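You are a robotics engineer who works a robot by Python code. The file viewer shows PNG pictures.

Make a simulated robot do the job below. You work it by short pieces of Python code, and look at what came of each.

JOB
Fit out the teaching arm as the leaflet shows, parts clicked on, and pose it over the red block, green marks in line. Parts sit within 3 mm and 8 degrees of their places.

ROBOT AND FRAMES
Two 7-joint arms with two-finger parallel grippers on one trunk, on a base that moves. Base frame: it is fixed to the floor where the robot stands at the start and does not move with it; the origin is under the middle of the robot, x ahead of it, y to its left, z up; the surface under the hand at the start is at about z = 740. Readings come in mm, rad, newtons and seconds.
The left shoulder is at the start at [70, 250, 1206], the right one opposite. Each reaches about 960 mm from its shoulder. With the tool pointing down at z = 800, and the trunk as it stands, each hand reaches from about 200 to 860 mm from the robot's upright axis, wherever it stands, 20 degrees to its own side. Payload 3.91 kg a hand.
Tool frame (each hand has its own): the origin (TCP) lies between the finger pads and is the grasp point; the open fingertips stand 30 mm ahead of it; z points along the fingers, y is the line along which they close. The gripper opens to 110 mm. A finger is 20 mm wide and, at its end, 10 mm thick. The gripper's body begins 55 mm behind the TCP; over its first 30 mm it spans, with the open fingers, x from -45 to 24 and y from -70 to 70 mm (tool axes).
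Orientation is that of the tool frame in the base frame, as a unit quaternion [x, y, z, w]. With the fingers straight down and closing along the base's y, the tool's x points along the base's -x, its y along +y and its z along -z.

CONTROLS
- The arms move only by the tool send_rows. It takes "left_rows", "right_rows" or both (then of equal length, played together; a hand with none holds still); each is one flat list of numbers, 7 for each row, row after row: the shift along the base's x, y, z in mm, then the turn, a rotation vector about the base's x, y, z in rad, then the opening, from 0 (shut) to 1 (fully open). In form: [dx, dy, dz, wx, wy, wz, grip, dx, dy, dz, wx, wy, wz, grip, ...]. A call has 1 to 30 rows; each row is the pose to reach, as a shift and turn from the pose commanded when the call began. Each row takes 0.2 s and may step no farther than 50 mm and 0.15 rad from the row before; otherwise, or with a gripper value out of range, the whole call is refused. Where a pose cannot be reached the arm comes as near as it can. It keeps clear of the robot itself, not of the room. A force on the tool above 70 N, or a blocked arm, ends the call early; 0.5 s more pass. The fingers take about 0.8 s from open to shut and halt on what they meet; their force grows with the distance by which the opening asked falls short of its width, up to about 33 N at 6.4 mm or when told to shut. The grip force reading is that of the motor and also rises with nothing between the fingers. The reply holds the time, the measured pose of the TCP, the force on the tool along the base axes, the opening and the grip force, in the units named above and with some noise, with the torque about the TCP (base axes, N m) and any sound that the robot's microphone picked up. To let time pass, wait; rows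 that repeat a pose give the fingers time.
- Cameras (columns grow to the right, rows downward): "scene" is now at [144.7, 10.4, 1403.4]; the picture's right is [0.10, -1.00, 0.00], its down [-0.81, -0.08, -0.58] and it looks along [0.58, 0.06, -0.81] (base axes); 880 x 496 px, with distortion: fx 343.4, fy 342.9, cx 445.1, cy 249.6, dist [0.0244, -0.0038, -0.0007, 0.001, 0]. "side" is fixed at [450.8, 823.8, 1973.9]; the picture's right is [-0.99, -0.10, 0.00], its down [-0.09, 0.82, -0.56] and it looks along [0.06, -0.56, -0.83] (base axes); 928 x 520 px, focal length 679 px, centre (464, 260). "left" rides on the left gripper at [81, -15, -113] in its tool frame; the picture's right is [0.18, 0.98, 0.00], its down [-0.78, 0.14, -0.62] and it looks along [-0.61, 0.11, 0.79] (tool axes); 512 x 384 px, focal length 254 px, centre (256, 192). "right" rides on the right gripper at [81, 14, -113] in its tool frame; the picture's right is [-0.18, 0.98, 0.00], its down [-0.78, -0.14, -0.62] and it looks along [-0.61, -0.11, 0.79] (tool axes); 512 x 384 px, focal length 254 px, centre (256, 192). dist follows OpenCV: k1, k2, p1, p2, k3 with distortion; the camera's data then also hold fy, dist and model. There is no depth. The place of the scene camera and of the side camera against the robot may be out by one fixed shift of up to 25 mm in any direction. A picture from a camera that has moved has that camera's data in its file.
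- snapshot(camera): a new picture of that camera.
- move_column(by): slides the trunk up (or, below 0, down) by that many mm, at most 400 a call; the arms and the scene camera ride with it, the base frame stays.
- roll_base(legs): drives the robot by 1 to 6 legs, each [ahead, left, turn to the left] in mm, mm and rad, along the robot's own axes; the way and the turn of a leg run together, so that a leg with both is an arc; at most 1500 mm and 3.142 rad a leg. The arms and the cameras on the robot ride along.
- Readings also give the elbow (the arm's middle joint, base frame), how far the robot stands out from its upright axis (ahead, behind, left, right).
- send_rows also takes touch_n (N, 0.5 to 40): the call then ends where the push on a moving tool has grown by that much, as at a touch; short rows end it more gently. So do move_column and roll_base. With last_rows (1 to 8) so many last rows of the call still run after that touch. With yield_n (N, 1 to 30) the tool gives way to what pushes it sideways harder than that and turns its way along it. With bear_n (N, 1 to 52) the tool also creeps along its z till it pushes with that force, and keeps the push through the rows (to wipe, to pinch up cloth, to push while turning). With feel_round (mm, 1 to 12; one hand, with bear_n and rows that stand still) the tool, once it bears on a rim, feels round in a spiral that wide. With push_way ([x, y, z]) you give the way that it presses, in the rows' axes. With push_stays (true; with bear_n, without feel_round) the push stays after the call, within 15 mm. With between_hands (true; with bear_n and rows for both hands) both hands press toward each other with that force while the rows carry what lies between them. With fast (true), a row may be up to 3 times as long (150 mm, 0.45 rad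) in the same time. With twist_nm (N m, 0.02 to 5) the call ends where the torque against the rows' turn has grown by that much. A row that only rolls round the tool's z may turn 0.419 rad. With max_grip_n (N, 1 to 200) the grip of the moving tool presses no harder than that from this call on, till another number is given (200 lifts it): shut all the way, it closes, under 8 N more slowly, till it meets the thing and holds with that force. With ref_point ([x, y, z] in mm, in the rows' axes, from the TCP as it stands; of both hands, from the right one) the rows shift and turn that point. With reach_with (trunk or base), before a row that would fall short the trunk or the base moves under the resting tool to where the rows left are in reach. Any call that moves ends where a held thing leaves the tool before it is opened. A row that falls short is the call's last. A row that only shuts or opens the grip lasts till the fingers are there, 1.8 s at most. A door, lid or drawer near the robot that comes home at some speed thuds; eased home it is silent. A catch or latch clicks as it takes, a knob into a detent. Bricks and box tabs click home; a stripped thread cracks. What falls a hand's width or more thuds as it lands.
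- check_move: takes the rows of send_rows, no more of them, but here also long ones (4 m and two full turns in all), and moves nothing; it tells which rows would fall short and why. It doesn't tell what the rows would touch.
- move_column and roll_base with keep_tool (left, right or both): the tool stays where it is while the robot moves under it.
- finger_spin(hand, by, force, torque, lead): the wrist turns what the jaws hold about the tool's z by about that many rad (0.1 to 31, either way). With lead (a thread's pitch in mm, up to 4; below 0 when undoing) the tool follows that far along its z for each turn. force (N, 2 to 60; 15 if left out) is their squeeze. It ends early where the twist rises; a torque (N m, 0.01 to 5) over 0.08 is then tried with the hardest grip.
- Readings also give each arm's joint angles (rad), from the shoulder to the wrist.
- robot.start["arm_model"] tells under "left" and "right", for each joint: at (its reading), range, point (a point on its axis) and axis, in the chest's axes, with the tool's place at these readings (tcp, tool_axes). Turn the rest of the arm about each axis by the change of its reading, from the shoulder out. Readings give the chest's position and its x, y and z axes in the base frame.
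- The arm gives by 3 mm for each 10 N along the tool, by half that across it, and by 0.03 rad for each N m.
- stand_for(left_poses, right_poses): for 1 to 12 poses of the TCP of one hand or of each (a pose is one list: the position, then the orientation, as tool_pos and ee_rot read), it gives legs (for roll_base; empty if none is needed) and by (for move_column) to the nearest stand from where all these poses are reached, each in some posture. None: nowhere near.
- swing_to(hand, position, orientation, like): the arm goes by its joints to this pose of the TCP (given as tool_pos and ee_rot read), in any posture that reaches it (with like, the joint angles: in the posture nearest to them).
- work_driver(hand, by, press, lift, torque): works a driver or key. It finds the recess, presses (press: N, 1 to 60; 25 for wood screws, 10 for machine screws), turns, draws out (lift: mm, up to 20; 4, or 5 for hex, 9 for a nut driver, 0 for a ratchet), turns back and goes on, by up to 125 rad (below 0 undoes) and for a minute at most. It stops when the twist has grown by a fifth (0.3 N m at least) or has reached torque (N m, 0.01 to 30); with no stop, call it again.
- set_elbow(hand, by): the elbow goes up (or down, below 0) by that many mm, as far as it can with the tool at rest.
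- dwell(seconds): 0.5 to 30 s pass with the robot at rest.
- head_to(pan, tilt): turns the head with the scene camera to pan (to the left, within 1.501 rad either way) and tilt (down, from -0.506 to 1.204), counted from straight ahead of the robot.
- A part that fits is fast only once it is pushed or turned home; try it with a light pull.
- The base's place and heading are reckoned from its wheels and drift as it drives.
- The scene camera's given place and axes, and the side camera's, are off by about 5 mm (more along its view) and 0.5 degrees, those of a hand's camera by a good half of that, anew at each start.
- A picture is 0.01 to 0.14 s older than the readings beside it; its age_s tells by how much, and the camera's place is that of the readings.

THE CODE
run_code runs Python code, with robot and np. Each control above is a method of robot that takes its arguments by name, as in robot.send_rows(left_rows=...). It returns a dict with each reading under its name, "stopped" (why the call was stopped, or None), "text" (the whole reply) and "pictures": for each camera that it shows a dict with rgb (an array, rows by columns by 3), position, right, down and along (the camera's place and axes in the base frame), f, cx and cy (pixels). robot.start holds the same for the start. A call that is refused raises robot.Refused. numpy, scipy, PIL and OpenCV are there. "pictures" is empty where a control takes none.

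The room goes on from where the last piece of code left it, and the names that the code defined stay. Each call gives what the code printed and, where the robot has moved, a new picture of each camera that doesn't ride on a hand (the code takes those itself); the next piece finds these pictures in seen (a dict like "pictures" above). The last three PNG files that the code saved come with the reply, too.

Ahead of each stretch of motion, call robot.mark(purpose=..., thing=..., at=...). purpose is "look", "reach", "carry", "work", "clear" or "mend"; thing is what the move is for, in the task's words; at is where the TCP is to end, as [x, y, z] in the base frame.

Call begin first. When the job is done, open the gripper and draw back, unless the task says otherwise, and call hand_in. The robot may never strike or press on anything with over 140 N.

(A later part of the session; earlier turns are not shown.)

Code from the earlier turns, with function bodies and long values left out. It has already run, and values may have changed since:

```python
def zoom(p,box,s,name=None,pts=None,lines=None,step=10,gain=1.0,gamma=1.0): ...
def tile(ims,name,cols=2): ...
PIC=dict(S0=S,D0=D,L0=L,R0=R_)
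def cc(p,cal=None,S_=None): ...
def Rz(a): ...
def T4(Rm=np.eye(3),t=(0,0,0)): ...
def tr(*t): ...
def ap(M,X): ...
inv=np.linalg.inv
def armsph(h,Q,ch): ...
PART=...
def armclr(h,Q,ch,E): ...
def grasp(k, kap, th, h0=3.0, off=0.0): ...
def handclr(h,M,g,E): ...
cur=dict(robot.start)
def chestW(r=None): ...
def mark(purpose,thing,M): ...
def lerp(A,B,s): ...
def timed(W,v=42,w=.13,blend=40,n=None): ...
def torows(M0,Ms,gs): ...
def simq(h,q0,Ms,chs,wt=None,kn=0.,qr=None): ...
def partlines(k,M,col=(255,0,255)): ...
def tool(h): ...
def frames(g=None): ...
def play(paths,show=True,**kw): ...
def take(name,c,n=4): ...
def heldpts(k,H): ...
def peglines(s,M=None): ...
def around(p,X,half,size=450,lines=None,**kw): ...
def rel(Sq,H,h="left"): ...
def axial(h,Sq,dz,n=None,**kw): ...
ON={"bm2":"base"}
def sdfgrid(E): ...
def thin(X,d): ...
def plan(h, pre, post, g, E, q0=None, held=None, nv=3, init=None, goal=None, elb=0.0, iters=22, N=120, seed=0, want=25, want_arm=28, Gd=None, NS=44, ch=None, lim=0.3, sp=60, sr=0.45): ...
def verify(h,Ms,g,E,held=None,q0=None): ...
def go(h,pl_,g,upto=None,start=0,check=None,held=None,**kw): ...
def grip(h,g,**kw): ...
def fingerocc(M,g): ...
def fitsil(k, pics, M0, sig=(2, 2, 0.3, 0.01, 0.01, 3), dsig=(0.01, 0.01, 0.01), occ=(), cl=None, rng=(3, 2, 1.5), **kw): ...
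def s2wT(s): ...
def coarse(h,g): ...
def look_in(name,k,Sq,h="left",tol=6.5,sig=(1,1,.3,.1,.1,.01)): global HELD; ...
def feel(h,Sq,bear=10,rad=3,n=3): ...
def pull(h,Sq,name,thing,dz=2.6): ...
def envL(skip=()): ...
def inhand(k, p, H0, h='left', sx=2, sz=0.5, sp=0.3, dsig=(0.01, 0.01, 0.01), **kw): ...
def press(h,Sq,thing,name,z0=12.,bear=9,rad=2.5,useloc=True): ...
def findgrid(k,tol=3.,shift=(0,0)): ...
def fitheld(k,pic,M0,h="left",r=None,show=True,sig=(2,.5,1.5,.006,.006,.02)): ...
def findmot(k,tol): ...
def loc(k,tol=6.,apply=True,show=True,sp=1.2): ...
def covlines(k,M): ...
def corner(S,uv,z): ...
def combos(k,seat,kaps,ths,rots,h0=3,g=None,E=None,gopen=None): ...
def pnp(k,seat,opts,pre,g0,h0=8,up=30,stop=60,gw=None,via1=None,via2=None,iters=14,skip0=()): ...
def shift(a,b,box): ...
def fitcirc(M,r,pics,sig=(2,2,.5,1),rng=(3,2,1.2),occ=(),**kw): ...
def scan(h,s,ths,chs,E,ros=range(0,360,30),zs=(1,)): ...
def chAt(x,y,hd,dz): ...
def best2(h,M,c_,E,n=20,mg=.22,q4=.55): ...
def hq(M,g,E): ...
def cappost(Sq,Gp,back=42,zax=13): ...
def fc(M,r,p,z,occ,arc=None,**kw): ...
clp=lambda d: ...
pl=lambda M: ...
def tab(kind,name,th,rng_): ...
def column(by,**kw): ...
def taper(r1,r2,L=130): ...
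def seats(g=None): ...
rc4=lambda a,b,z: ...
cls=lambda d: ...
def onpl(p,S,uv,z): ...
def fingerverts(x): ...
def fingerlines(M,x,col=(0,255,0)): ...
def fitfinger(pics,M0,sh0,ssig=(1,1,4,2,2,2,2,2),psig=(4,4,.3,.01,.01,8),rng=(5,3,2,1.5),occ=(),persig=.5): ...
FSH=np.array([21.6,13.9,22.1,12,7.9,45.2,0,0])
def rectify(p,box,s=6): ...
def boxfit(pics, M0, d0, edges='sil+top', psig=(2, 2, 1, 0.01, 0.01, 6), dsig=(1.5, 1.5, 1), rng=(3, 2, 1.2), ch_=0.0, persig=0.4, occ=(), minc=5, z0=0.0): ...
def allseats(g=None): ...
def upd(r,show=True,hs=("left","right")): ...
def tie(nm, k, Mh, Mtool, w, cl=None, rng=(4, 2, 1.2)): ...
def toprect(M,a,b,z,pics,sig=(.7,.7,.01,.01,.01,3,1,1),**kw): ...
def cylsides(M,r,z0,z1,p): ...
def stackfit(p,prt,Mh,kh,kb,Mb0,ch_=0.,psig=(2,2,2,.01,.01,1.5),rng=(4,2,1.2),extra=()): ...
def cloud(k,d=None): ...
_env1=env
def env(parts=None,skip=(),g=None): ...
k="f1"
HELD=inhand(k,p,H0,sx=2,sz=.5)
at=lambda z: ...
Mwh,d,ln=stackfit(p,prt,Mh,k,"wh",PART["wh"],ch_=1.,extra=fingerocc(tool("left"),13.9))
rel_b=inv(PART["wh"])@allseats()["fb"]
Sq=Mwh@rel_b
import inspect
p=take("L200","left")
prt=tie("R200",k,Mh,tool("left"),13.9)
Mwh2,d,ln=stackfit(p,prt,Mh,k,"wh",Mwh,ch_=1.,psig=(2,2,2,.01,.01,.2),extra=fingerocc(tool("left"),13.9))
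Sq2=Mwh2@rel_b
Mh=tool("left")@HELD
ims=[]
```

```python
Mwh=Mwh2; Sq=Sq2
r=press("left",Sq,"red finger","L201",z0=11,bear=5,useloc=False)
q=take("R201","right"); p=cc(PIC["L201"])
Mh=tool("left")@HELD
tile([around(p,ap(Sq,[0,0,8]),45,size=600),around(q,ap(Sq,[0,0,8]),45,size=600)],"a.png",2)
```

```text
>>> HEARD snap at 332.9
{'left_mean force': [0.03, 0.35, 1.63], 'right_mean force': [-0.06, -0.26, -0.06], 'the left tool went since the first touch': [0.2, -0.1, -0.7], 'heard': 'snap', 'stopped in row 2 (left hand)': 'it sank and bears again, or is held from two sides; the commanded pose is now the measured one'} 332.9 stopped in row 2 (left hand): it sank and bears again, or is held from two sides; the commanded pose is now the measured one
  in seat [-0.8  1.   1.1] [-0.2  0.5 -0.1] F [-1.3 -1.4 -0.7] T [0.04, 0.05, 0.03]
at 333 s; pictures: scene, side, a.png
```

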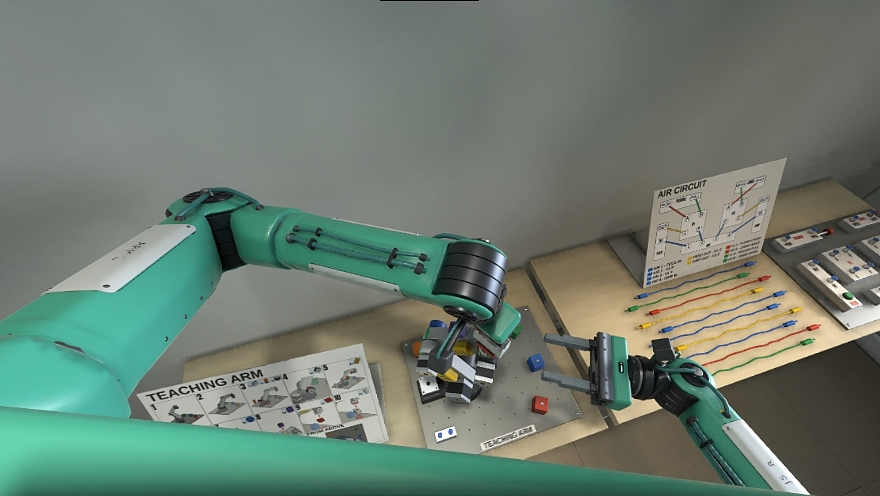

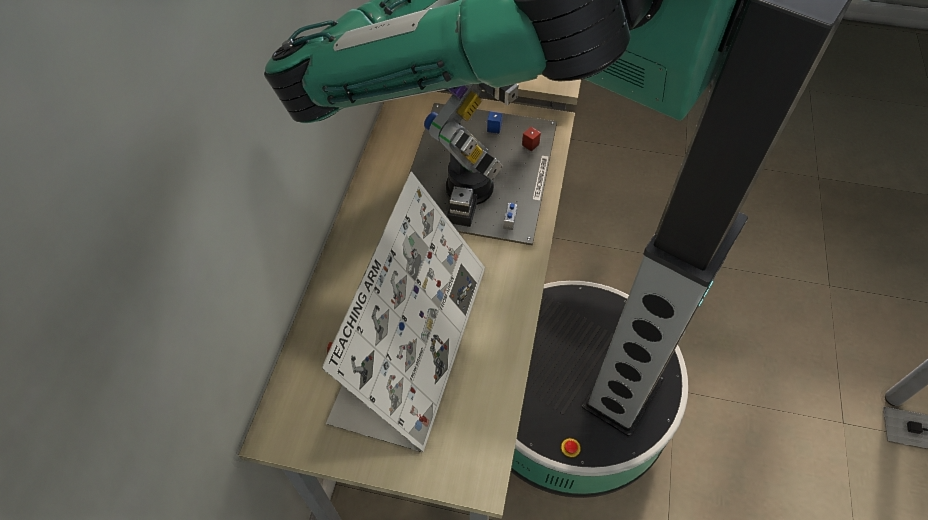

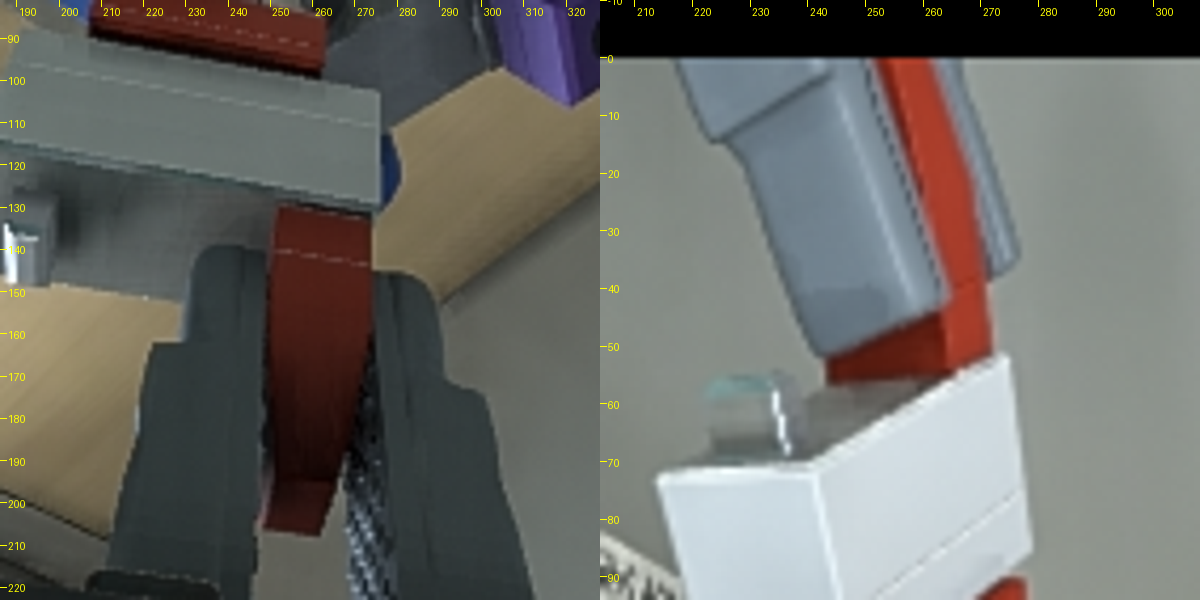

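```python
mark("work","red finger",tr(*(Sq[:3,2]*.8))@tool("left"))
r=axial("left",Sq,.8,n=2); rel(Sq,HELD); print(r.get("heard"))
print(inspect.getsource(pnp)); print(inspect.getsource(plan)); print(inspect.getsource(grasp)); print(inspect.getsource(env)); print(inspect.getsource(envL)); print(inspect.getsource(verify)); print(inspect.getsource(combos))
```

```text
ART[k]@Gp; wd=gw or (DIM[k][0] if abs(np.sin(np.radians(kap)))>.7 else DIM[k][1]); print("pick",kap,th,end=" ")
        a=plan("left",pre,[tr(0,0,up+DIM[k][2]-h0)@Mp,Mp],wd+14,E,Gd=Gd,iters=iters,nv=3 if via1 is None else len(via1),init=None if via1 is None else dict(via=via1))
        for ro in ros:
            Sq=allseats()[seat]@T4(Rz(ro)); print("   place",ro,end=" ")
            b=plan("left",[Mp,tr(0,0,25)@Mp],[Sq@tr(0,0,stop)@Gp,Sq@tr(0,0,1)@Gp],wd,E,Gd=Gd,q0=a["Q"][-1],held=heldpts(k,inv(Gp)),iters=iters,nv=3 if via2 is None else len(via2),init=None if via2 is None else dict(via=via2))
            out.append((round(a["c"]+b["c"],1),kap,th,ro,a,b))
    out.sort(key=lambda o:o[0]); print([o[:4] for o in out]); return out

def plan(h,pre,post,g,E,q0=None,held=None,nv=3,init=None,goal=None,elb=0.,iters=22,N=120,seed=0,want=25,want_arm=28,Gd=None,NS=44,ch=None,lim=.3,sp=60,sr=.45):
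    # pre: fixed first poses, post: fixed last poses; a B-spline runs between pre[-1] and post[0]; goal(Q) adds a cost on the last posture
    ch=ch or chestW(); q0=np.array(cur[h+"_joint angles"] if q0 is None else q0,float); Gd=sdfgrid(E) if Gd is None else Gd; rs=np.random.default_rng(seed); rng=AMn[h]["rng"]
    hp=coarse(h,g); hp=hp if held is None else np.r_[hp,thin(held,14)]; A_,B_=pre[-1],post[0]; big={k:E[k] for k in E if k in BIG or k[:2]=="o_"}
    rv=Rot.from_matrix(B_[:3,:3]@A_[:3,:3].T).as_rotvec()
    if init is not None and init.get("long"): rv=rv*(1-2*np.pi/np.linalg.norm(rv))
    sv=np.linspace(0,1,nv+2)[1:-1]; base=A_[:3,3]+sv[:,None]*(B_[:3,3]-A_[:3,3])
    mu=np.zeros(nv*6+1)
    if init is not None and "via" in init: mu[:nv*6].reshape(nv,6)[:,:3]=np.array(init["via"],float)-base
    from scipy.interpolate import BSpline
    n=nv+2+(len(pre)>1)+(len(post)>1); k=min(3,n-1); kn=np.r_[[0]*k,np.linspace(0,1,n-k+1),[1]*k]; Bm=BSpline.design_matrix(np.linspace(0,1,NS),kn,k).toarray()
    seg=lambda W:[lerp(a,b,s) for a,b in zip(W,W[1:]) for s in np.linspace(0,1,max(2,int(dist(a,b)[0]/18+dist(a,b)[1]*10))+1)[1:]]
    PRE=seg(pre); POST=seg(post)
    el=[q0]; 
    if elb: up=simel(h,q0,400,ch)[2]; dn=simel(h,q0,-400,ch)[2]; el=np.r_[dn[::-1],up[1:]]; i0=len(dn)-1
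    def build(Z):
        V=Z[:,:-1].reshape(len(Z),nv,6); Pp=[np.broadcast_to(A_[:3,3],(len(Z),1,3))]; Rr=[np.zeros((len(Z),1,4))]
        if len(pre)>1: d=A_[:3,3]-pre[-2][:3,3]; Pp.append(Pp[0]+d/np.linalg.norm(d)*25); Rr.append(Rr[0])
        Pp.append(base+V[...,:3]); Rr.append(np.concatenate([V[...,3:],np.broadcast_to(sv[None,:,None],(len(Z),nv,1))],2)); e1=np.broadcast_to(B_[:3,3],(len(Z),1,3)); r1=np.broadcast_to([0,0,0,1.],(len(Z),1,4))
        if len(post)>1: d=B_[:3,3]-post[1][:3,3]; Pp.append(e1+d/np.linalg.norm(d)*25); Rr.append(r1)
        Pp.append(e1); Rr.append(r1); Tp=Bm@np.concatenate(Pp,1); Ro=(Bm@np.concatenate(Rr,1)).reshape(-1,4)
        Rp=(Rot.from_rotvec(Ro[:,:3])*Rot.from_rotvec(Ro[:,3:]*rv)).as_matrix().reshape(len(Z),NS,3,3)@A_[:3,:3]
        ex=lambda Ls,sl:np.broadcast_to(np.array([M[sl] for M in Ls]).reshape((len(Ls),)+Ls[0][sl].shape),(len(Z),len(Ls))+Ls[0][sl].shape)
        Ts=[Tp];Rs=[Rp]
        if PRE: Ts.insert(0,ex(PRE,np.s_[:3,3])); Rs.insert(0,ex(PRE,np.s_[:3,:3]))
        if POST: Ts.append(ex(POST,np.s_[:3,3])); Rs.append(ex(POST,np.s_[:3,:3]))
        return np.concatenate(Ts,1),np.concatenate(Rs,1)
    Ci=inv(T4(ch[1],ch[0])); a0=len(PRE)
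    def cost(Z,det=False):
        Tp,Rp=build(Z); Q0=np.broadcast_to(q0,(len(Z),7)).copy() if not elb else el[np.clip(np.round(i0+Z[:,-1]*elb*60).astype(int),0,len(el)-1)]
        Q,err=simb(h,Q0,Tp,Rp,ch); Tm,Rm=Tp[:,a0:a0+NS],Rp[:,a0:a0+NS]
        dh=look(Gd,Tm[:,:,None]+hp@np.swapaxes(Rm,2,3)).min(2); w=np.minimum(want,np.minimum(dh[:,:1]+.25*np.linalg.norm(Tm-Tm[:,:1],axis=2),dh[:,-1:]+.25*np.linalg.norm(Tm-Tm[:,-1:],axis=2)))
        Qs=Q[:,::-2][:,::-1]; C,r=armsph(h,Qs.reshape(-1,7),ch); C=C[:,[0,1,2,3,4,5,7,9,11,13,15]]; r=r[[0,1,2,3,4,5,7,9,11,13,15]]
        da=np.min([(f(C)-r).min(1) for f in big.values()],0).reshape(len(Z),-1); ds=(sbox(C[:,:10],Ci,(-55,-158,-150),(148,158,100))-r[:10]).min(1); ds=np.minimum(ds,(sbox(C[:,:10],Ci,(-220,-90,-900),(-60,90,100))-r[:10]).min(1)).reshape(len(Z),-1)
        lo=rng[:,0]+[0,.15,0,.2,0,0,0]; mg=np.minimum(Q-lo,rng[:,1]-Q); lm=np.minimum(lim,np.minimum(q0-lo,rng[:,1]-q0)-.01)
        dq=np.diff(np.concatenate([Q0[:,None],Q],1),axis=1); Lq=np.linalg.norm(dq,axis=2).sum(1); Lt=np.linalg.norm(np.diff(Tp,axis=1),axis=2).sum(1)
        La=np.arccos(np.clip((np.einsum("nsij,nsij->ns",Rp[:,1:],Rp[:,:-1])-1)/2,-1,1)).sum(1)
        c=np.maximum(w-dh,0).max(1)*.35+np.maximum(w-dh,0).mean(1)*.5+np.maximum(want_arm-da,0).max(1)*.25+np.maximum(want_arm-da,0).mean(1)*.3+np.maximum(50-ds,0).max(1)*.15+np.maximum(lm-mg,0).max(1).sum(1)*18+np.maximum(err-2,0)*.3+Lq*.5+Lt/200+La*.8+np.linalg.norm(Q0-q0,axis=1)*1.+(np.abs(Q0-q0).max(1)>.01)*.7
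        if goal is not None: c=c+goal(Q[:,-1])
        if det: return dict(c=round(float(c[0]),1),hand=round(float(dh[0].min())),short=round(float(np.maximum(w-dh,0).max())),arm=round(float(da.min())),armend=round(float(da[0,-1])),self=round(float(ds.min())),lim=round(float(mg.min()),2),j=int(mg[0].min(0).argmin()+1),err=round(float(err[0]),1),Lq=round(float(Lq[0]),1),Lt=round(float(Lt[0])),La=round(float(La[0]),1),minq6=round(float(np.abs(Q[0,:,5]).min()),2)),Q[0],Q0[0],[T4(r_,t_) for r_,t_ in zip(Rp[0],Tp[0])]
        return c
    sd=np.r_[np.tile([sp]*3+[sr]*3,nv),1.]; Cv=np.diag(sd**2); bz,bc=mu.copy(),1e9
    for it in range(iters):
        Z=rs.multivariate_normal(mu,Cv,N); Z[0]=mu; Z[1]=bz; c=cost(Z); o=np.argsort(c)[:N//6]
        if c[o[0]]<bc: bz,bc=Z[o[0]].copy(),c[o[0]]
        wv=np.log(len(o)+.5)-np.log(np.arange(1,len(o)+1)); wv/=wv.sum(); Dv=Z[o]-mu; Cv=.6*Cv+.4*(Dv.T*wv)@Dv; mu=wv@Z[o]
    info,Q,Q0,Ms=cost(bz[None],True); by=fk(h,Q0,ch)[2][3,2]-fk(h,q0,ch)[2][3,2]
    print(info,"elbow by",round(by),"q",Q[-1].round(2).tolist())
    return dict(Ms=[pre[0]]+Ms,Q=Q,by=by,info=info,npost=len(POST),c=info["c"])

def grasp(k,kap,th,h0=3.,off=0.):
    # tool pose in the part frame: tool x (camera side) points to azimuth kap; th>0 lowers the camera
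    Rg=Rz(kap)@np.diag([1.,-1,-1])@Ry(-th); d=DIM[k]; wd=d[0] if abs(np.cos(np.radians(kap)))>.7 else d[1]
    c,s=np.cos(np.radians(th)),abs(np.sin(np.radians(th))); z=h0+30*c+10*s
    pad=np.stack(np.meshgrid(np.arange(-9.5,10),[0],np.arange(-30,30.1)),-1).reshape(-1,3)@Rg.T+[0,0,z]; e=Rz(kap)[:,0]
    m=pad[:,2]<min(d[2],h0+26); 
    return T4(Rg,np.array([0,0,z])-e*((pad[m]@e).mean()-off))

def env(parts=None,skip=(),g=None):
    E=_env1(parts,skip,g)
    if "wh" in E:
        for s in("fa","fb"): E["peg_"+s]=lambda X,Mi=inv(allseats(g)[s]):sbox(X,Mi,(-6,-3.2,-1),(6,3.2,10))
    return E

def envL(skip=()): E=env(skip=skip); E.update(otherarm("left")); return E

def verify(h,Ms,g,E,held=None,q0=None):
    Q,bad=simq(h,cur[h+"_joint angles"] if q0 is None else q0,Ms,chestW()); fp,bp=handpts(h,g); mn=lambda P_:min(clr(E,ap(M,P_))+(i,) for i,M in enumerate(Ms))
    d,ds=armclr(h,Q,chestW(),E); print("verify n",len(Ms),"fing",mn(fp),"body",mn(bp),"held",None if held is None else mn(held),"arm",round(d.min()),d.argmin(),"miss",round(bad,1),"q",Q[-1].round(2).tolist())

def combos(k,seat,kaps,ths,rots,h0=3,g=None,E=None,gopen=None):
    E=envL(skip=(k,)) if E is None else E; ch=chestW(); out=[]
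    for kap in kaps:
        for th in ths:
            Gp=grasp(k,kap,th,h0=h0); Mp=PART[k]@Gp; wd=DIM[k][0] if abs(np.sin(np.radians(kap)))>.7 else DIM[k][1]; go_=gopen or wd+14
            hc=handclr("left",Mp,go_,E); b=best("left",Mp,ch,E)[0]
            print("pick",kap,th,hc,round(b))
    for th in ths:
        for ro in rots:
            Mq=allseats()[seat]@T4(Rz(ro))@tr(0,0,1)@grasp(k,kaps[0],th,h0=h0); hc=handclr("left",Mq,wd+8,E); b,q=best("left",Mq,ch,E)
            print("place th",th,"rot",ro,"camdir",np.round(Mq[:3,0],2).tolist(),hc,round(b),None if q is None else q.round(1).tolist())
at 333 s; pictures: scene, side
```

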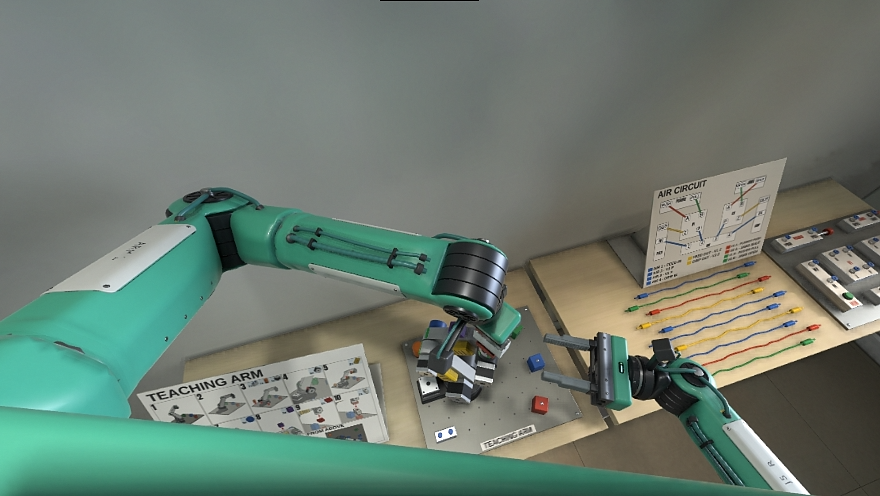

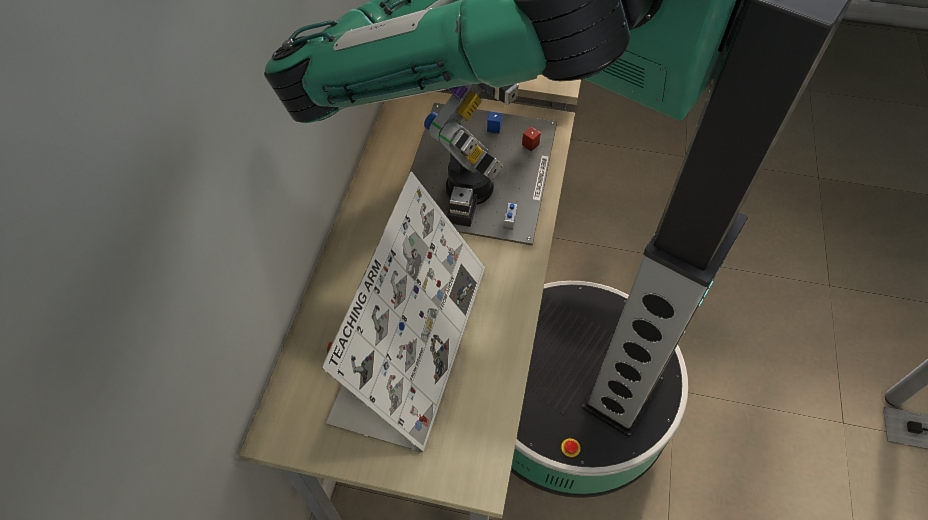

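```python
rel(Sq,HELD); print(r.get("heard"), r["left_wrist_force"], r["stopped"])
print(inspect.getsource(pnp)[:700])
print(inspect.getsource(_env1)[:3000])
print({k_:ON.get(k_) for k_ in PART})
```

```text
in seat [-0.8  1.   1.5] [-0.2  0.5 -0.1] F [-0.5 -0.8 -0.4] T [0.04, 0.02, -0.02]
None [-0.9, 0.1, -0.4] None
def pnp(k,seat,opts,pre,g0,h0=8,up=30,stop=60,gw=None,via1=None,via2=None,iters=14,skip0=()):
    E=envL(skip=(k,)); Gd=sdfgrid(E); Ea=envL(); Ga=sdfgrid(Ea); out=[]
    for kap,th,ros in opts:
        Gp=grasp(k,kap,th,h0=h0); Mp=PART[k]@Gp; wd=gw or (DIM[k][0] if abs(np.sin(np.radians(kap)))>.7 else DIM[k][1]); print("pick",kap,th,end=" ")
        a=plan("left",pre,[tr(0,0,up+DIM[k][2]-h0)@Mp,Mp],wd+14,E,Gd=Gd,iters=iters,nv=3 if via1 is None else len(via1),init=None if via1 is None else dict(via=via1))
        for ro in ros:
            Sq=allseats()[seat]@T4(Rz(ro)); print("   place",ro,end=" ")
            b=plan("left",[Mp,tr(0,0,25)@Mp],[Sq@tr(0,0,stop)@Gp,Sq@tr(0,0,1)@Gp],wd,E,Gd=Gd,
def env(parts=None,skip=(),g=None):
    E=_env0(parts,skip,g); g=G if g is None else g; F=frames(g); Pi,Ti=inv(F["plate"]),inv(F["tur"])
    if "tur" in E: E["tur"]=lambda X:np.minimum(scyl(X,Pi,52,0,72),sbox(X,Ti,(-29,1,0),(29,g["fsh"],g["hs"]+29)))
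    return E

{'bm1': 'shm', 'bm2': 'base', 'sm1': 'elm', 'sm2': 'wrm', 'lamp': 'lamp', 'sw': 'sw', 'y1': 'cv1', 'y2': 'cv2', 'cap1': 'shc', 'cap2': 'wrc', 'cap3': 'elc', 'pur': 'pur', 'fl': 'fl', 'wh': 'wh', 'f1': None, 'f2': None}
at 333 s; pictures: none, as the robot has not moved
```

```python
r=axial("left",Sq,1.1,n=2); rel(Sq,HELD); print(r.get("heard"))
q=take("R202","right"); p=take("L202","left")
tile([around(p,ap(Sq,[0,0,8]),45,size=600),around(q,ap(Sq,[0,0,8]),45,size=600)],"a.png",2)
```

```text
in seat [-0.8  1.   2.1] [-0.2  0.5 -0.1] F [-0.4 -0.2 -3.4] T [0.07, 0.04, -0.04]
None
at 334 s; pictures: scene, side, a.png
```

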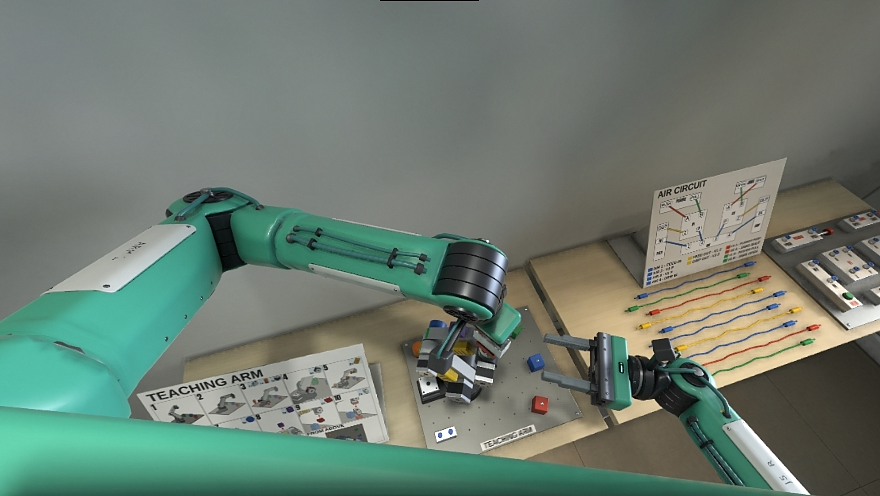

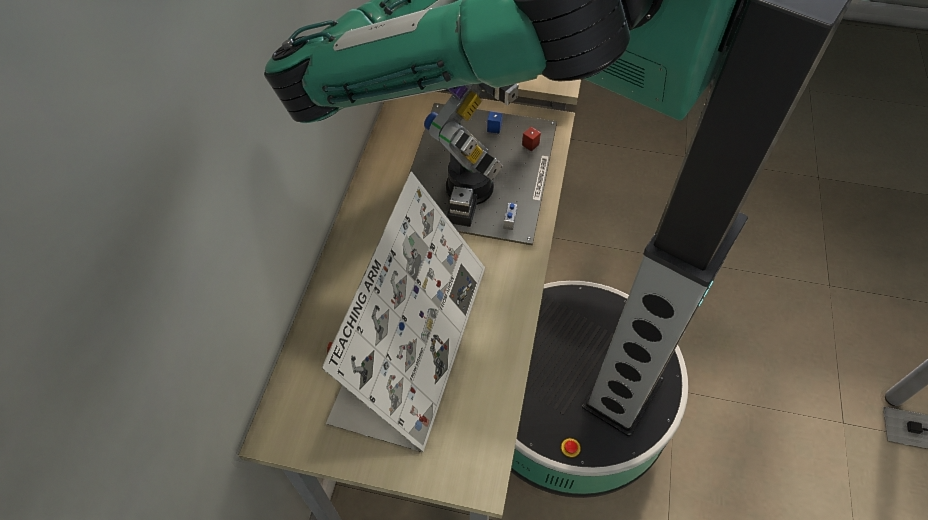

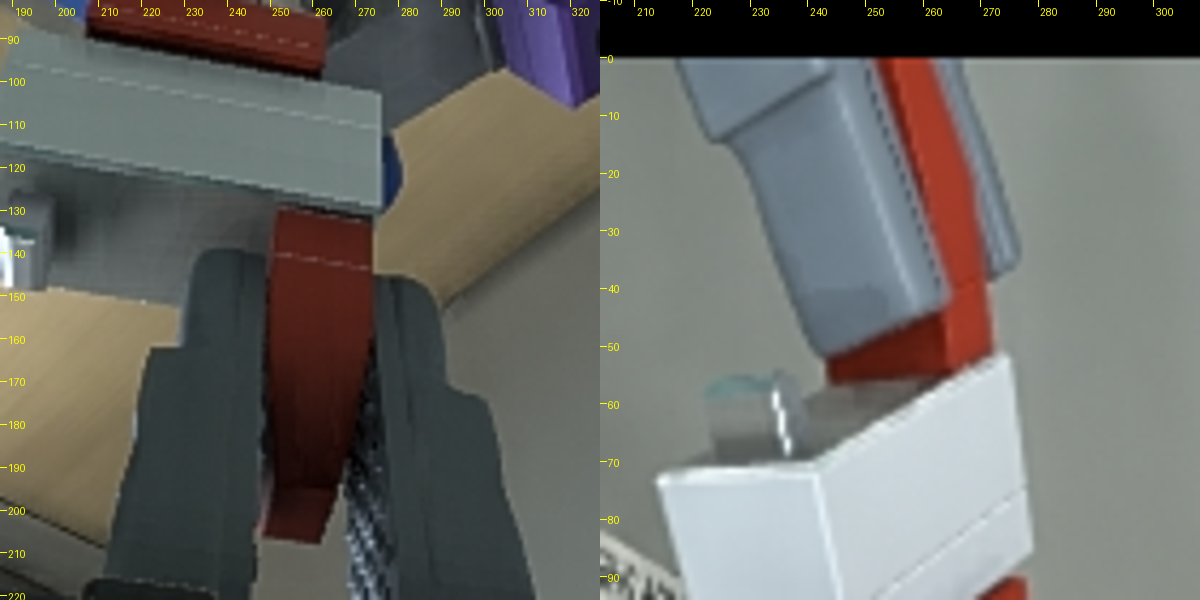

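```python
PART["f1"]=Sq.copy(); ON["f1"]="fb"; k="f2"
M0=tool("left"); pre=[M0,tr(0,0,48)@M0]
print(PART["f2"].round(2)); print((inv(allseats()["fb"])@Sq).round(2))
import time; t0=time.time()
opt=pnp("f2","fa",[(0,14,(180,)),(180,14,(0,))],pre,26,h0=5,up=25,stop=60,via1=[(500,-50,1250),(560,330,1060),(760,440,900)],via2=[(760,440,900),(560,330,1060),(500,-50,1260)],iters=16)
print(time.time()-t0)
```

```text
[[  0.1  -1.    0.  772. ]
 [  1.    0.1   0.  234.1]
 [ -0.   -0.    1.  740.2]
 [  0.    0.    0.    1. ]]
[[ 1.  -0.  -0.   0.7]
 [ 0.   1.  -0.   0.6]
 [ 0.   0.   1.   1.8]
 [ 0.   0.   0.   1. ]]
pick 0 14 {'c': 14.2, 'hand': 11, 'short': 1, 'arm': 8, 'armend': 8, 'self': 124, 'lim': 0.3, 'j': 6, 'err': 2.2, 'Lq': 4.7, 'Lt': 855, 'La': 1.8, 'minq6': 0.34} elbow by 0 q [0.53, 0.99, -1.68, 1.14, 1.9, -0.35, -1.39]
   place 180 {'c': 14.5, 'hand': 25, 'short': 0, 'arm': 15, 'armend': 41, 'self': 97, 'lim': 0.3, 'j': 4, 'err': 2.2, 'Lq': 5.6, 'Lt': 1226, 'La': 2.2, 'minq6': 0.34} elbow by 0 q [1.22, 0.19, -1.71, 2.15, 0.93, -1.54, 1.33]
pick 180 14 {'c': 14.6, 'hand': 11, 'short': 0, 'arm': 9, 'armend': 9, 'self': 124, 'lim': 0.29, 'j': 7, 'err': 1.1, 'Lq': 4.2, 'Lt': 915, 'La': 3.0, 'minq6': 0.75} elbow by 0 q [0.48, 0.89, -1.5, 1.23, 0.85, -0.84, 2.67]
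   place 0 {'c': 13.8, 'hand': 25, 'short': 0, 'arm': 14, 'armend': 52, 'self': 97, 'lim': 0.3, 'j': 4, 'err': 1.2, 'Lq': 4.8, 'Lt': 1022, 'La': 3.0, 'minq6': 0.86} elbow by 0 q [1.13, 0.19, -1.63, 2.15, 0.89, -1.61, 1.27]
[(28.4, 180, 14, 0), (28.7, 0, 14, 180)]
24.623457193374634
at 334 s; pictures: none, as the robot has not moved
```

```python
E=envL(skip=("f2",))
for o in opt:
    q=o[4]["Q"][-1]; C,r_=armsph("left",q[None],chestW())
    print(o[1],o[2],sorted([(round(float((f(C[0])-r_).min())),n,int((f(C[0])-r_).argmin())) for n,f in E.items()])[:3], C[0].round(0).tolist()[8:], r_[8:])
combos("f2","fa",(0,180),(0,8,14,20,26),(),h0=5,E=E,gopen=28)
```

```text
180 14 [(9, 'leaf', 3), (46, 'wall', 1), (171, 'foot', 0)] [[705.0, 300.0, 1138.0], [697.0, 316.0, 1162.0], [688.0, 332.0, 1186.0], [680.0, 348.0, 1211.0], [672.0, 363.0, 1235.0], [652.0, 364.0, 1265.0], [651.0, 379.0, 1278.0], [619.0, 352.0, 1306.0], [587.0, 325.0, 1333.0], [556.0, 298.0, 1361.0], [524.0, 271.0, 1389.0]] [48. 48. 48. 48. 48. 64. 58. 58. 58. 58. 58.]
0 14 [(8, 'leaf', 3), (53, 'wall', 1), (171, 'foot', 1)] [[714.0, 355.0, 1159.0], [705.0, 365.0, 1186.0], [696.0, 375.0, 1212.0], [687.0, 385.0, 1239.0], [678.0, 395.0, 1266.0], [658.0, 388.0, 1295.0], [657.0, 401.0, 1311.0], [625.0, 371.0, 1334.0], [592.0, 341.0, 1358.0], [560.0, 312.0, 1381.0], [527.0, 282.0, 1405.0]] [48. 48. 48. 48. 48. 64. 58. 58. 58. 58. 58.]
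pick 0 0 ((75.1, 'wall'), (40.8, 'wall')) 27
pick 0 8 ((74.9, 'wall'), (40.5, 'wall')) 26
pick 0 14 ((74.8, 'wall'), (40.2, 'wall')) 22
pick 0 20 ((74.7, 'wall'), (40.0, 'wall')) 19
pick 0 26 ((74.6, 'wall'), (39.8, 'wall')) 16
pick 180 0 ((75.1, 'wall'), (40.8, 'wall')) 27
pick 180 8 ((75.1, 'wall'), (41.0, 'wall')) 28
pick 180 14 ((75.2, 'wall'), (41.2, 'wall')) 30
pick 180 20 ((75.2, 'wall'), (41.4, 'wall')) 31
pick 180 26 ((75.2, 'wall'), (41.5, 'wall')) 31
at 334 s; pictures: none, as the robot has not moved
```

```python
Gd=sdfgrid(E); res=[]
def goal(Q):
    d,ds=armclr("left",Q,chestW(),E); return np.maximum(28-d,0)*.3
for kap,th in ((180,14),(180,20),(180,26),(0,6),(0,14)):
    Gp=grasp("f2",kap,th,h0=5); Mp=PART["f2"]@Gp
    for seed,via in enumerate(([(500,-50,1250),(560,330,1060),(760,440,900)],[(560,-150,1220),(700,0,1060),(770,130,900)])):
        print(kap,th,seed,end=" ")
        a=plan("left",pre,[tr(0,0,65)@Mp,Mp],28,E,Gd=Gd,iters=24,nv=3,init=dict(via=via),goal=goal,seed=seed); res.append((a["c"],kap,th,a))
res.sort(key=lambda o:o[0]); print([o[:3] for o in res])
```

```text
180 14 0 {'c': 18.2, 'hand': 11, 'short': 0, 'arm': 20, 'armend': 20, 'self': 124, 'lim': 0.15, 'j': 7, 'err': 2.1, 'Lq': 5.9, 'Lt': 894, 'La': 3.8, 'minq6': 0.46} elbow by 0 q [0.73, 0.87, -1.94, 1.23, 0.98, -0.71, 2.82]
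180 14 1 {'c': 17.0, 'hand': 11, 'short': 0, 'arm': 20, 'armend': 24, 'self': 124, 'lim': 0.09, 'j': 7, 'err': 1.7, 'Lq': 5.9, 'Lt': 833, 'La': 3.4, 'minq6': 0.19} elbow by 0 q [0.82, 0.84, -2.1, 1.23, 1.02, -0.65, 2.88]
180 20 0 {'c': 18.6, 'hand': 11, 'short': 0, 'arm': 21, 'armend': 22, 'self': 124, 'lim': 0.07, 'j': 7, 'err': 2.5, 'Lq': 5.7, 'Lt': 1060, 'La': 2.8, 'minq6': 0.23} elbow by 0 q [0.77, 0.82, -2.01, 1.22, 0.96, -0.8, 2.9]
180 20 1 {'c': 17.5, 'hand': 11, 'short': 0, 'arm': 21, 'armend': 25, 'self': 124, 'lim': 0.02, 'j': 7, 'err': 1.7, 'Lq': 5.7, 'Lt': 827, 'La': 3.3, 'minq6': 0.01} elbow by 0 q [0.85, 0.79, -2.15, 1.22, 1.0, -0.75, 2.95]
180 26 0 {'c': 20.0, 'hand': 11, 'short': 0, 'arm': 22, 'armend': 22, 'self': 123, 'lim': 0.03, 'j': 7, 'err': 2.0, 'Lq': 5.9, 'Lt': 932, 'La': 4.5, 'minq6': 0.68} elbow by 0 q [0.77, 0.77, -2.02, 1.19, 0.94, -0.91, 2.93]
180 26 1 {'c': 18.1, 'hand': 11, 'short': 0, 'arm': 23, 'armend': 23, 'self': 124, 'lim': 0.01, 'j': 7, 'err': 2.0, 'Lq': 5.8, 'Lt': 832, 'La': 3.5, 'minq6': 0.4} elbow by 0 q [0.8, 0.76, -2.08, 1.19, 0.96, -0.89, 2.95]
0 6 0 {'c': 13.7, 'hand': 11, 'short': 0, 'arm': 20, 'armend': 22, 'self': 124, 'lim': 0.3, 'j': 4, 'err': 2.0, 'Lq': 6.6, 'Lt': 979, 'La': 1.7, 'minq6': 0.24} elbow by 0 q [0.82, 0.92, -2.17, 1.19, 1.64, -0.24, -0.88]
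0 6 1 {'c': 10.8, 'hand': 11, 'short': 0, 'arm': 20, 'armend': 22, 'self': 124, 'lim': 0.3, 'j': 4, 'err': 0.9, 'Lq': 4.0, 'Lt': 831, 'La': 0.8, 'minq6': 0.22} elbow by 0 q [0.84, 0.91, -2.2, 1.19, 1.66, -0.22, -0.88]
0 14 0 {'c': 17.7, 'hand': 11, 'short': 1, 'arm': 15, 'armend': 15, 'self': 124, 'lim': 0.29, 'j': 4, 'err': 2.1, 'Lq': 6.0, 'Lt': 1173, 'La': 1.1, 'minq6': 0.2} elbow by 0 q [0.7, 0.96, -1.97, 1.14, 2.21, -0.26, -1.56]
0 14 1 {'c': 15.8, 'hand': 11, 'short': 0, 'arm': 13, 'armend': 13, 'self': 124, 'lim': 0.3, 'j': 6, 'err': 2.0, 'Lq': 4.8, 'Lt': 834, 'La': 0.7, 'minq6': 0.18} elbow by 0 q [0.65, 0.97, -1.89, 1.14, 2.11, -0.28, -1.5]
[(10.8, 0, 6), (13.7, 0, 6), (15.8, 0, 14), (17.0, 180, 14), (17.5, 180, 20), (17.7, 0, 14), (18.1, 180, 26), (18.2, 180, 14), (18.6, 180, 20), (20.0, 180, 26)]
at 334 s; pictures: none, as the robot has not moved
```

```python
a=res[0][3]; kap,th=0,6; Gp=grasp("f2",0,6,h0=5); Mp=PART["f2"]@Gp
rel_a=inv(allseats()["wh"])@allseats()["fa"]; print(rel_b.round(2),rel_a.round(2))
Sa=Mwh@tr(*(rel_b[:3,3]*[-1,1,1]))@T4(Rz(90))@T4(Rz(180))
print(Sa.round(1))
for seed,via in enumerate(([(770,130,900),(700,0,1080),(560,-150,1240)],[(770,100,900),(660,-50,1100),(540,-200,1260)])):
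    b=plan("left",[Mp,tr(0,0,25)@Mp],[Sa@tr(0,0,60)@Gp,Sa@tr(0,0,1)@Gp],14,E,Gd=Gd,q0=a["Q"][-1],held=heldpts("f2",inv(Gp)),iters=20,nv=3,init=dict(via=via),seed=seed)
verify("left",a["Ms"],28,E)
print(np.array([M[:3,3] for M in a["Ms"]])[::4].round(0))
print(handclr("left",Sa@tr(0,0,1)@Gp,22,E))
```

```text
[[-0.  1. -0. 21.]
 [-1. -0.  0. -0.]
 [-0.  0.  1. 30.]
 [ 0.  0.  0.  1.]] [[ 0.  -1.  -0.  21. ]
 [ 1.   0.  -0.   0. ]
 [-0.  -0.   1.  30.7]
 [ 0.   0.   0.   1. ]]
[[   0.4    0.9    0.   486.9]
 [  -0.9    0.4    0.  -255.7]
 [   0.    -0.     1.  1141.3]
 [   0.     0.     0.     1. ]]
{'c': 11.4, 'hand': 25, 'short': 0, 'arm': 21, 'armend': 36, 'self': 155, 'lim': 0.29, 'j': 2, 'err': 1.3, 'Lq': 3.8, 'Lt': 948, 'La': 2.9, 'minq6': 0.22} elbow by 0 q [1.58, 0.04, -1.94, 1.95, 1.55, -1.25, -1.89]
{'c': 11.4, 'hand': 25, 'short': 0, 'arm': 21, 'armend': 36, 'self': 155, 'lim': 0.29, 'j': 3, 'err': 1.0, 'Lq': 3.9, 'Lt': 973, 'La': 2.9, 'minq6': 0.22} elbow by 0 q [1.57, 0.04, -1.93, 1.95, 1.54, -1.26, -1.89]
verify n 50 fing (5.0, 'table', 49) body (22.0, 'leaf', 29) held None arm 20 47 miss 0.2 q [0.84, 0.91, -2.2, 1.19, 1.66, -0.23, -0.88]
[[ 524. -234. 1179.]
 [ 526. -234. 1233.]
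 [ 557. -235. 1238.]
 [ 609. -224. 1216.]
 [ 655. -190. 1169.]
 [ 687. -133. 1106.]
 [ 714.  -72. 1042.]
 [ 743.  -19.  989.]
 [ 768.   32.  947.]
 [ 782.   96.  913.]
 [ 780.  172.  883.]
 [ 774.  227.  855.]
 [ 772.  236.  798.]]
((7.2, 'peg_fa'), (34.7, 'f1'))
at 334 s; pictures: none, as the robot has not moved
```

```python
rel_a=tr(-21,0,30.)@T4(Rz(90)); Sa=Mwh@rel_a; print(Sa.round(1))
bs=[]
for seed,via in enumerate(([(770,130,900),(700,0,1080),(560,-150,1240)],[(770,100,900),(660,-50,1100),(540,-200,1260)])):
    bs.append(plan("left",[Mp,tr(0,0,25)@Mp],[Sa@tr(0,0,60)@Gp,Sa@tr(0,0,1)@Gp],14,E,Gd=Gd,q0=a["Q"][-1],held=heldpts("f2",inv(Gp)),iters=20,nv=3,init=dict(via=via),seed=seed))
print(handclr("left",Sa@tr(0,0,1)@Gp,22,E))
print(robot.check_move(left_rows=torows(tool("left"),a["Ms"][2::2],[26]*len(a["Ms"][2::2])))["text"][:600])
```

```text
[[  -0.4   -0.9    0.   486.9]
 [   0.9   -0.4    0.  -255.7]
 [  -0.     0.     1.  1141.3]
 [   0.     0.     0.     1. ]]
{'c': 9.6, 'hand': 25, 'short': 0, 'arm': 21, 'armend': 49, 'self': 120, 'lim': 0.29, 'j': 3, 'err': 1.7, 'Lq': 4.4, 'Lt': 857, 'La': 1.2, 'minq6': 0.22} elbow by 0 q [1.17, 0.16, -1.62, 2.07, 1.07, -1.62, 1.26]
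{'c': 9.5, 'hand': 25, 'short': 0, 'arm': 21, 'armend': 49, 'self': 120, 'lim': 0.29, 'j': 3, 'err': 1.3, 'Lq': 4.1, 'Lt': 876, 'La': 1.1, 'minq6': 0.22} elbow by 0 q [1.17, 0.16, -1.63, 2.07, 1.07, -1.62, 1.26]
((7.2, 'peg_fa'), (34.7, 'f1'))
every row is in reach
at 334 s; pictures: scene, side
```

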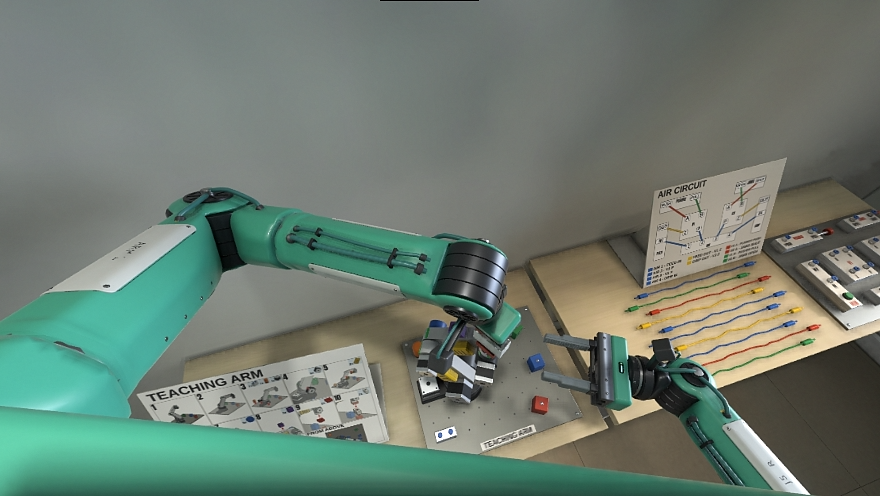

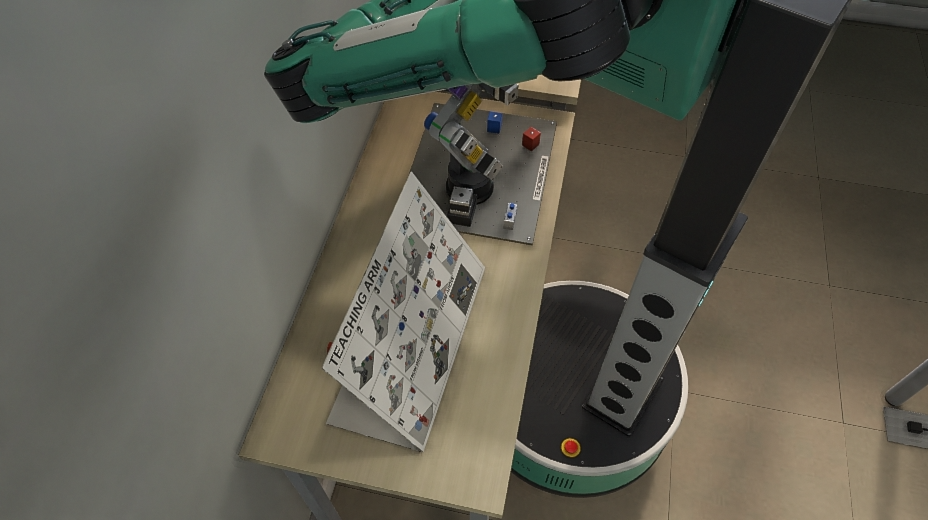

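```python
mark("clear","red finger",pre[1]); grip("left",26)
mark("reach","second red finger",Mp)
r=go("left",a,(26,28))
p=take("L203","left"); q=take("R203","right")
tile([around(p,ap(PART["f2"],[0,0,20]),50,size=600,lines=partlines("f2",PART["f2"])),zoom(q,(160,0,360,200),3)],"a.png",2)
```

```text
grip left 26.1 0.0 F [-0.6, -1.1, -0.9] T [0.02, -0.01, -0.02] None None
t 339.6 stop None {} pos [772.6 236.2 841.8] err [0.915, 0.006] F [-0.8, 0.4, 0.3] w 27.0 
  q [0.91, 1.09, -2.1, 1.44, 1.33, -0.36, -0.64] pred [1.0, 1.05, -2.26, 1.42, 1.37, -0.3, -0.62]
at 340 s; pictures: scene, side, a.png
```

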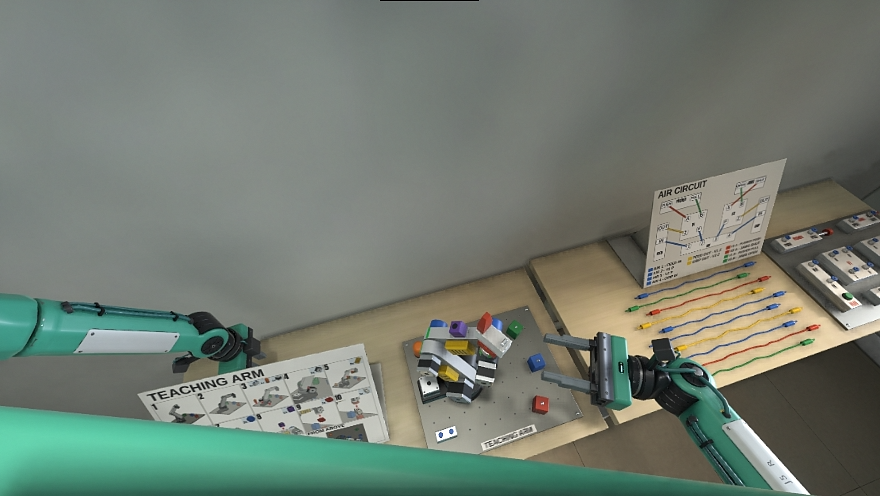

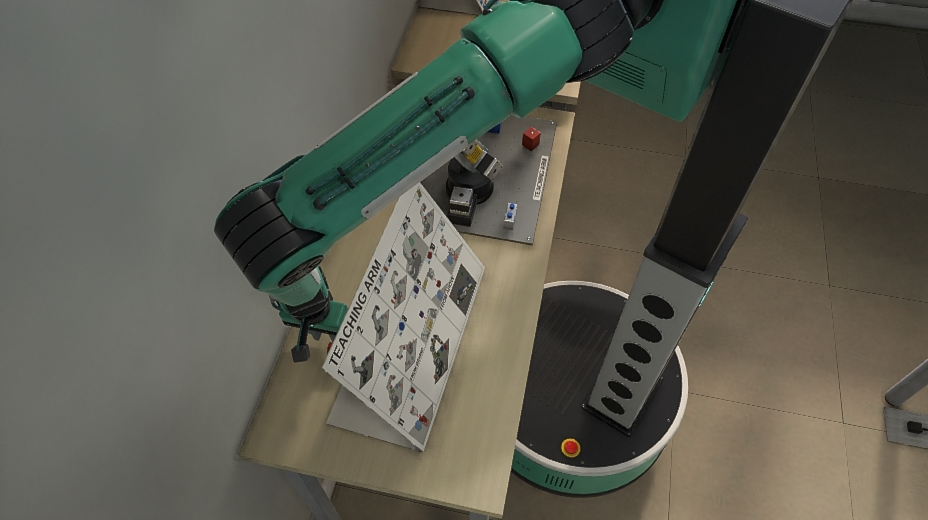

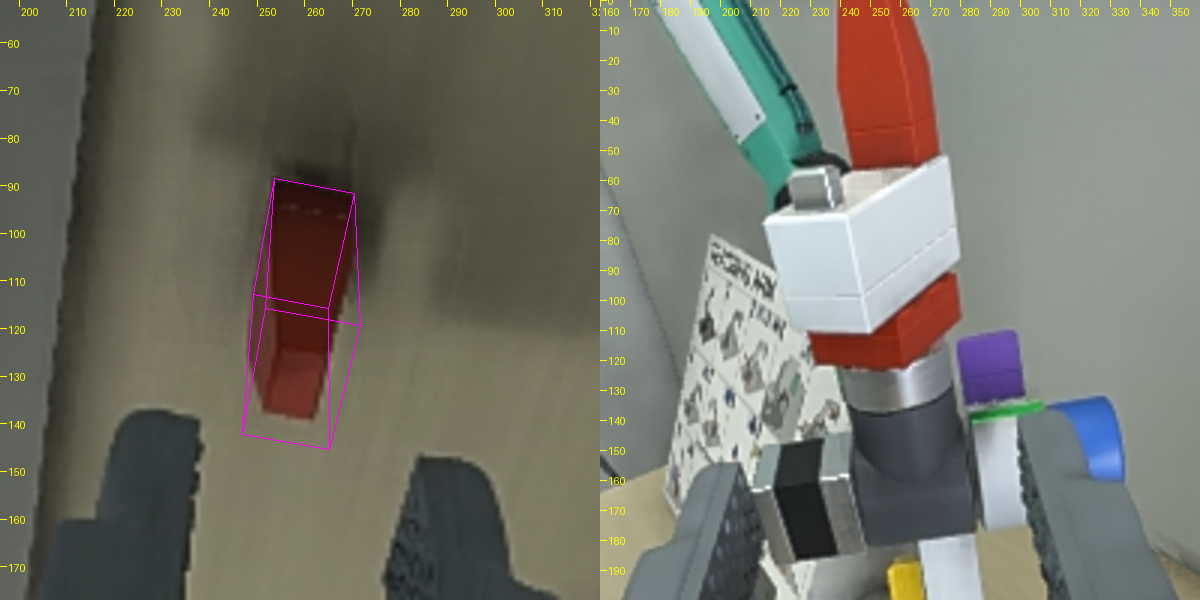

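```python
print(FSH)
Mf,d=fitsil("f2",[p],PART["f2"],sig=(3,3,.3,.01,.01,4),rng=(4,2,1.2))
print((inv(PART["f2"])@Mf).round(2), np.degrees(np.arctan2(Mf[1,0],Mf[0,0])))
around(p,ap(Mf,[0,0,20]),45,size=800,lines=fingerlines(Mf,FSH),gamma=.7).save("a.png")
Q,bad=simq("left",cur["left_joint angles"],[lerp(tool("left"),Mf@Gp,s) for s in np.linspace(0,1,6)],chestW()); print(armclr("left",Q,chestW(),E))
```

```text
[21.6 13.9 22.1 12.   7.9 45.2  0.   0. ]
edge [-0.15, 0.35, -0.03, -0.0, -0.0, -0.01, -0.0, -0.0, 0.0] +- [0.24, 0.12, 0.29, 0.01, 0.01, 0.86, 0.01, 0.01, 0.01] n [95] med 0.17
[[ 1.   0.  -0.  -0.1]
 [-0.   1.   0.   0.3]
 [ 0.  -0.   1.  -0. ]
 [ 0.   0.   0.   1. ]] 82.48099422579153
(array([26.7, 22.2, 20.5, 21.1, 21.9, 20.2]), array([344.4, 340. , 335.3, 330.3, 325. , 319.3]))
at 340 s; pictures: a.png
```

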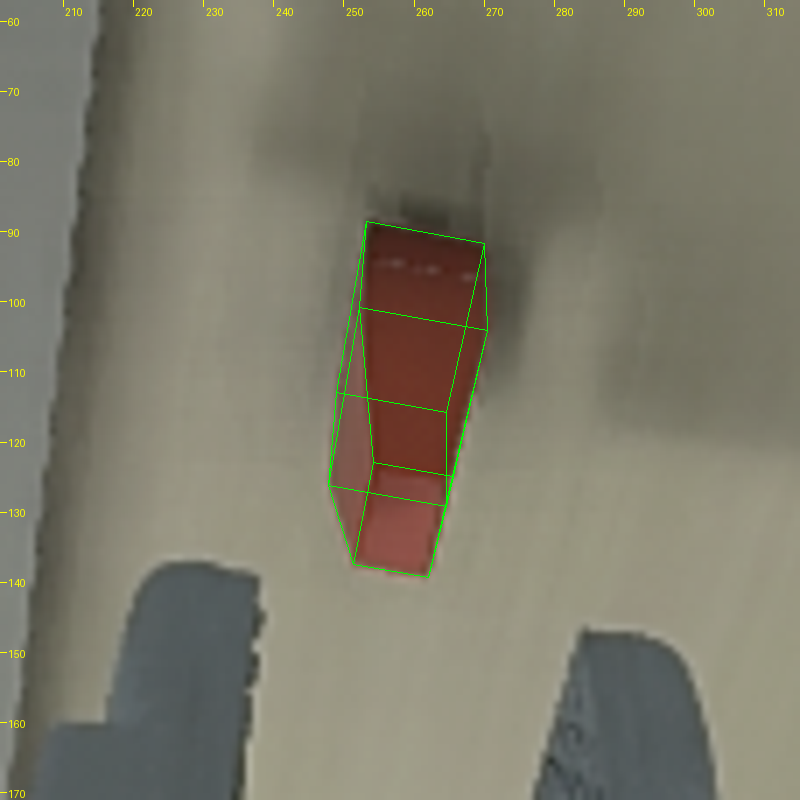

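```python
PART["f2"]=Mf; Mp=Mf@Gp
mark("reach","second red finger",Mp)
r=play({"left":(timed([tool("left"),Mp],v=22),None)})
r=grip("left",0)
p=take("L204","left"); H0=inv(tool("left"))@Mf
HELD=inhand("f2",p,H0,occ=fingerocc(tool("left"),13.9))
around(p,ap(Mf,[0,0,20]),40,size=700,lines=fingerlines(tool("left")@HELD,FSH),gamma=.7).save("a.png")
```

```text
t 341.7 stopped: None {}
  left [772.7 234.8 775.8] F [-0.2, 0.6, 0.4] T [-0.01, 0.0, 0.0] w 27.0 0.1 q [0.77, 0.94, -2.06, 1.2, 1.53, -0.29, -0.84]
  err left [ 0.8 -0.9 -0.3] 0.15
grip left 13.3 33.3 F [-0.9, -0.5, 0.7] T [-0.01, 0.04, 0.0] None None
edge [0.84, -1.11, 0.56, 0.04, -0.02, -0.05, 0.0, 0.0, 0.0] +- [0.32, 0.13, 0.4, 0.1, 0.27, 0.15, 0.01, 0.01, 0.01] n [86] med 0.23
held [ 4.   0.1 34.9] was [ 3.2 -1.  35.5] dim [21.6 13.9 45.3]
at 342 s; pictures: scene, side, a.png
```

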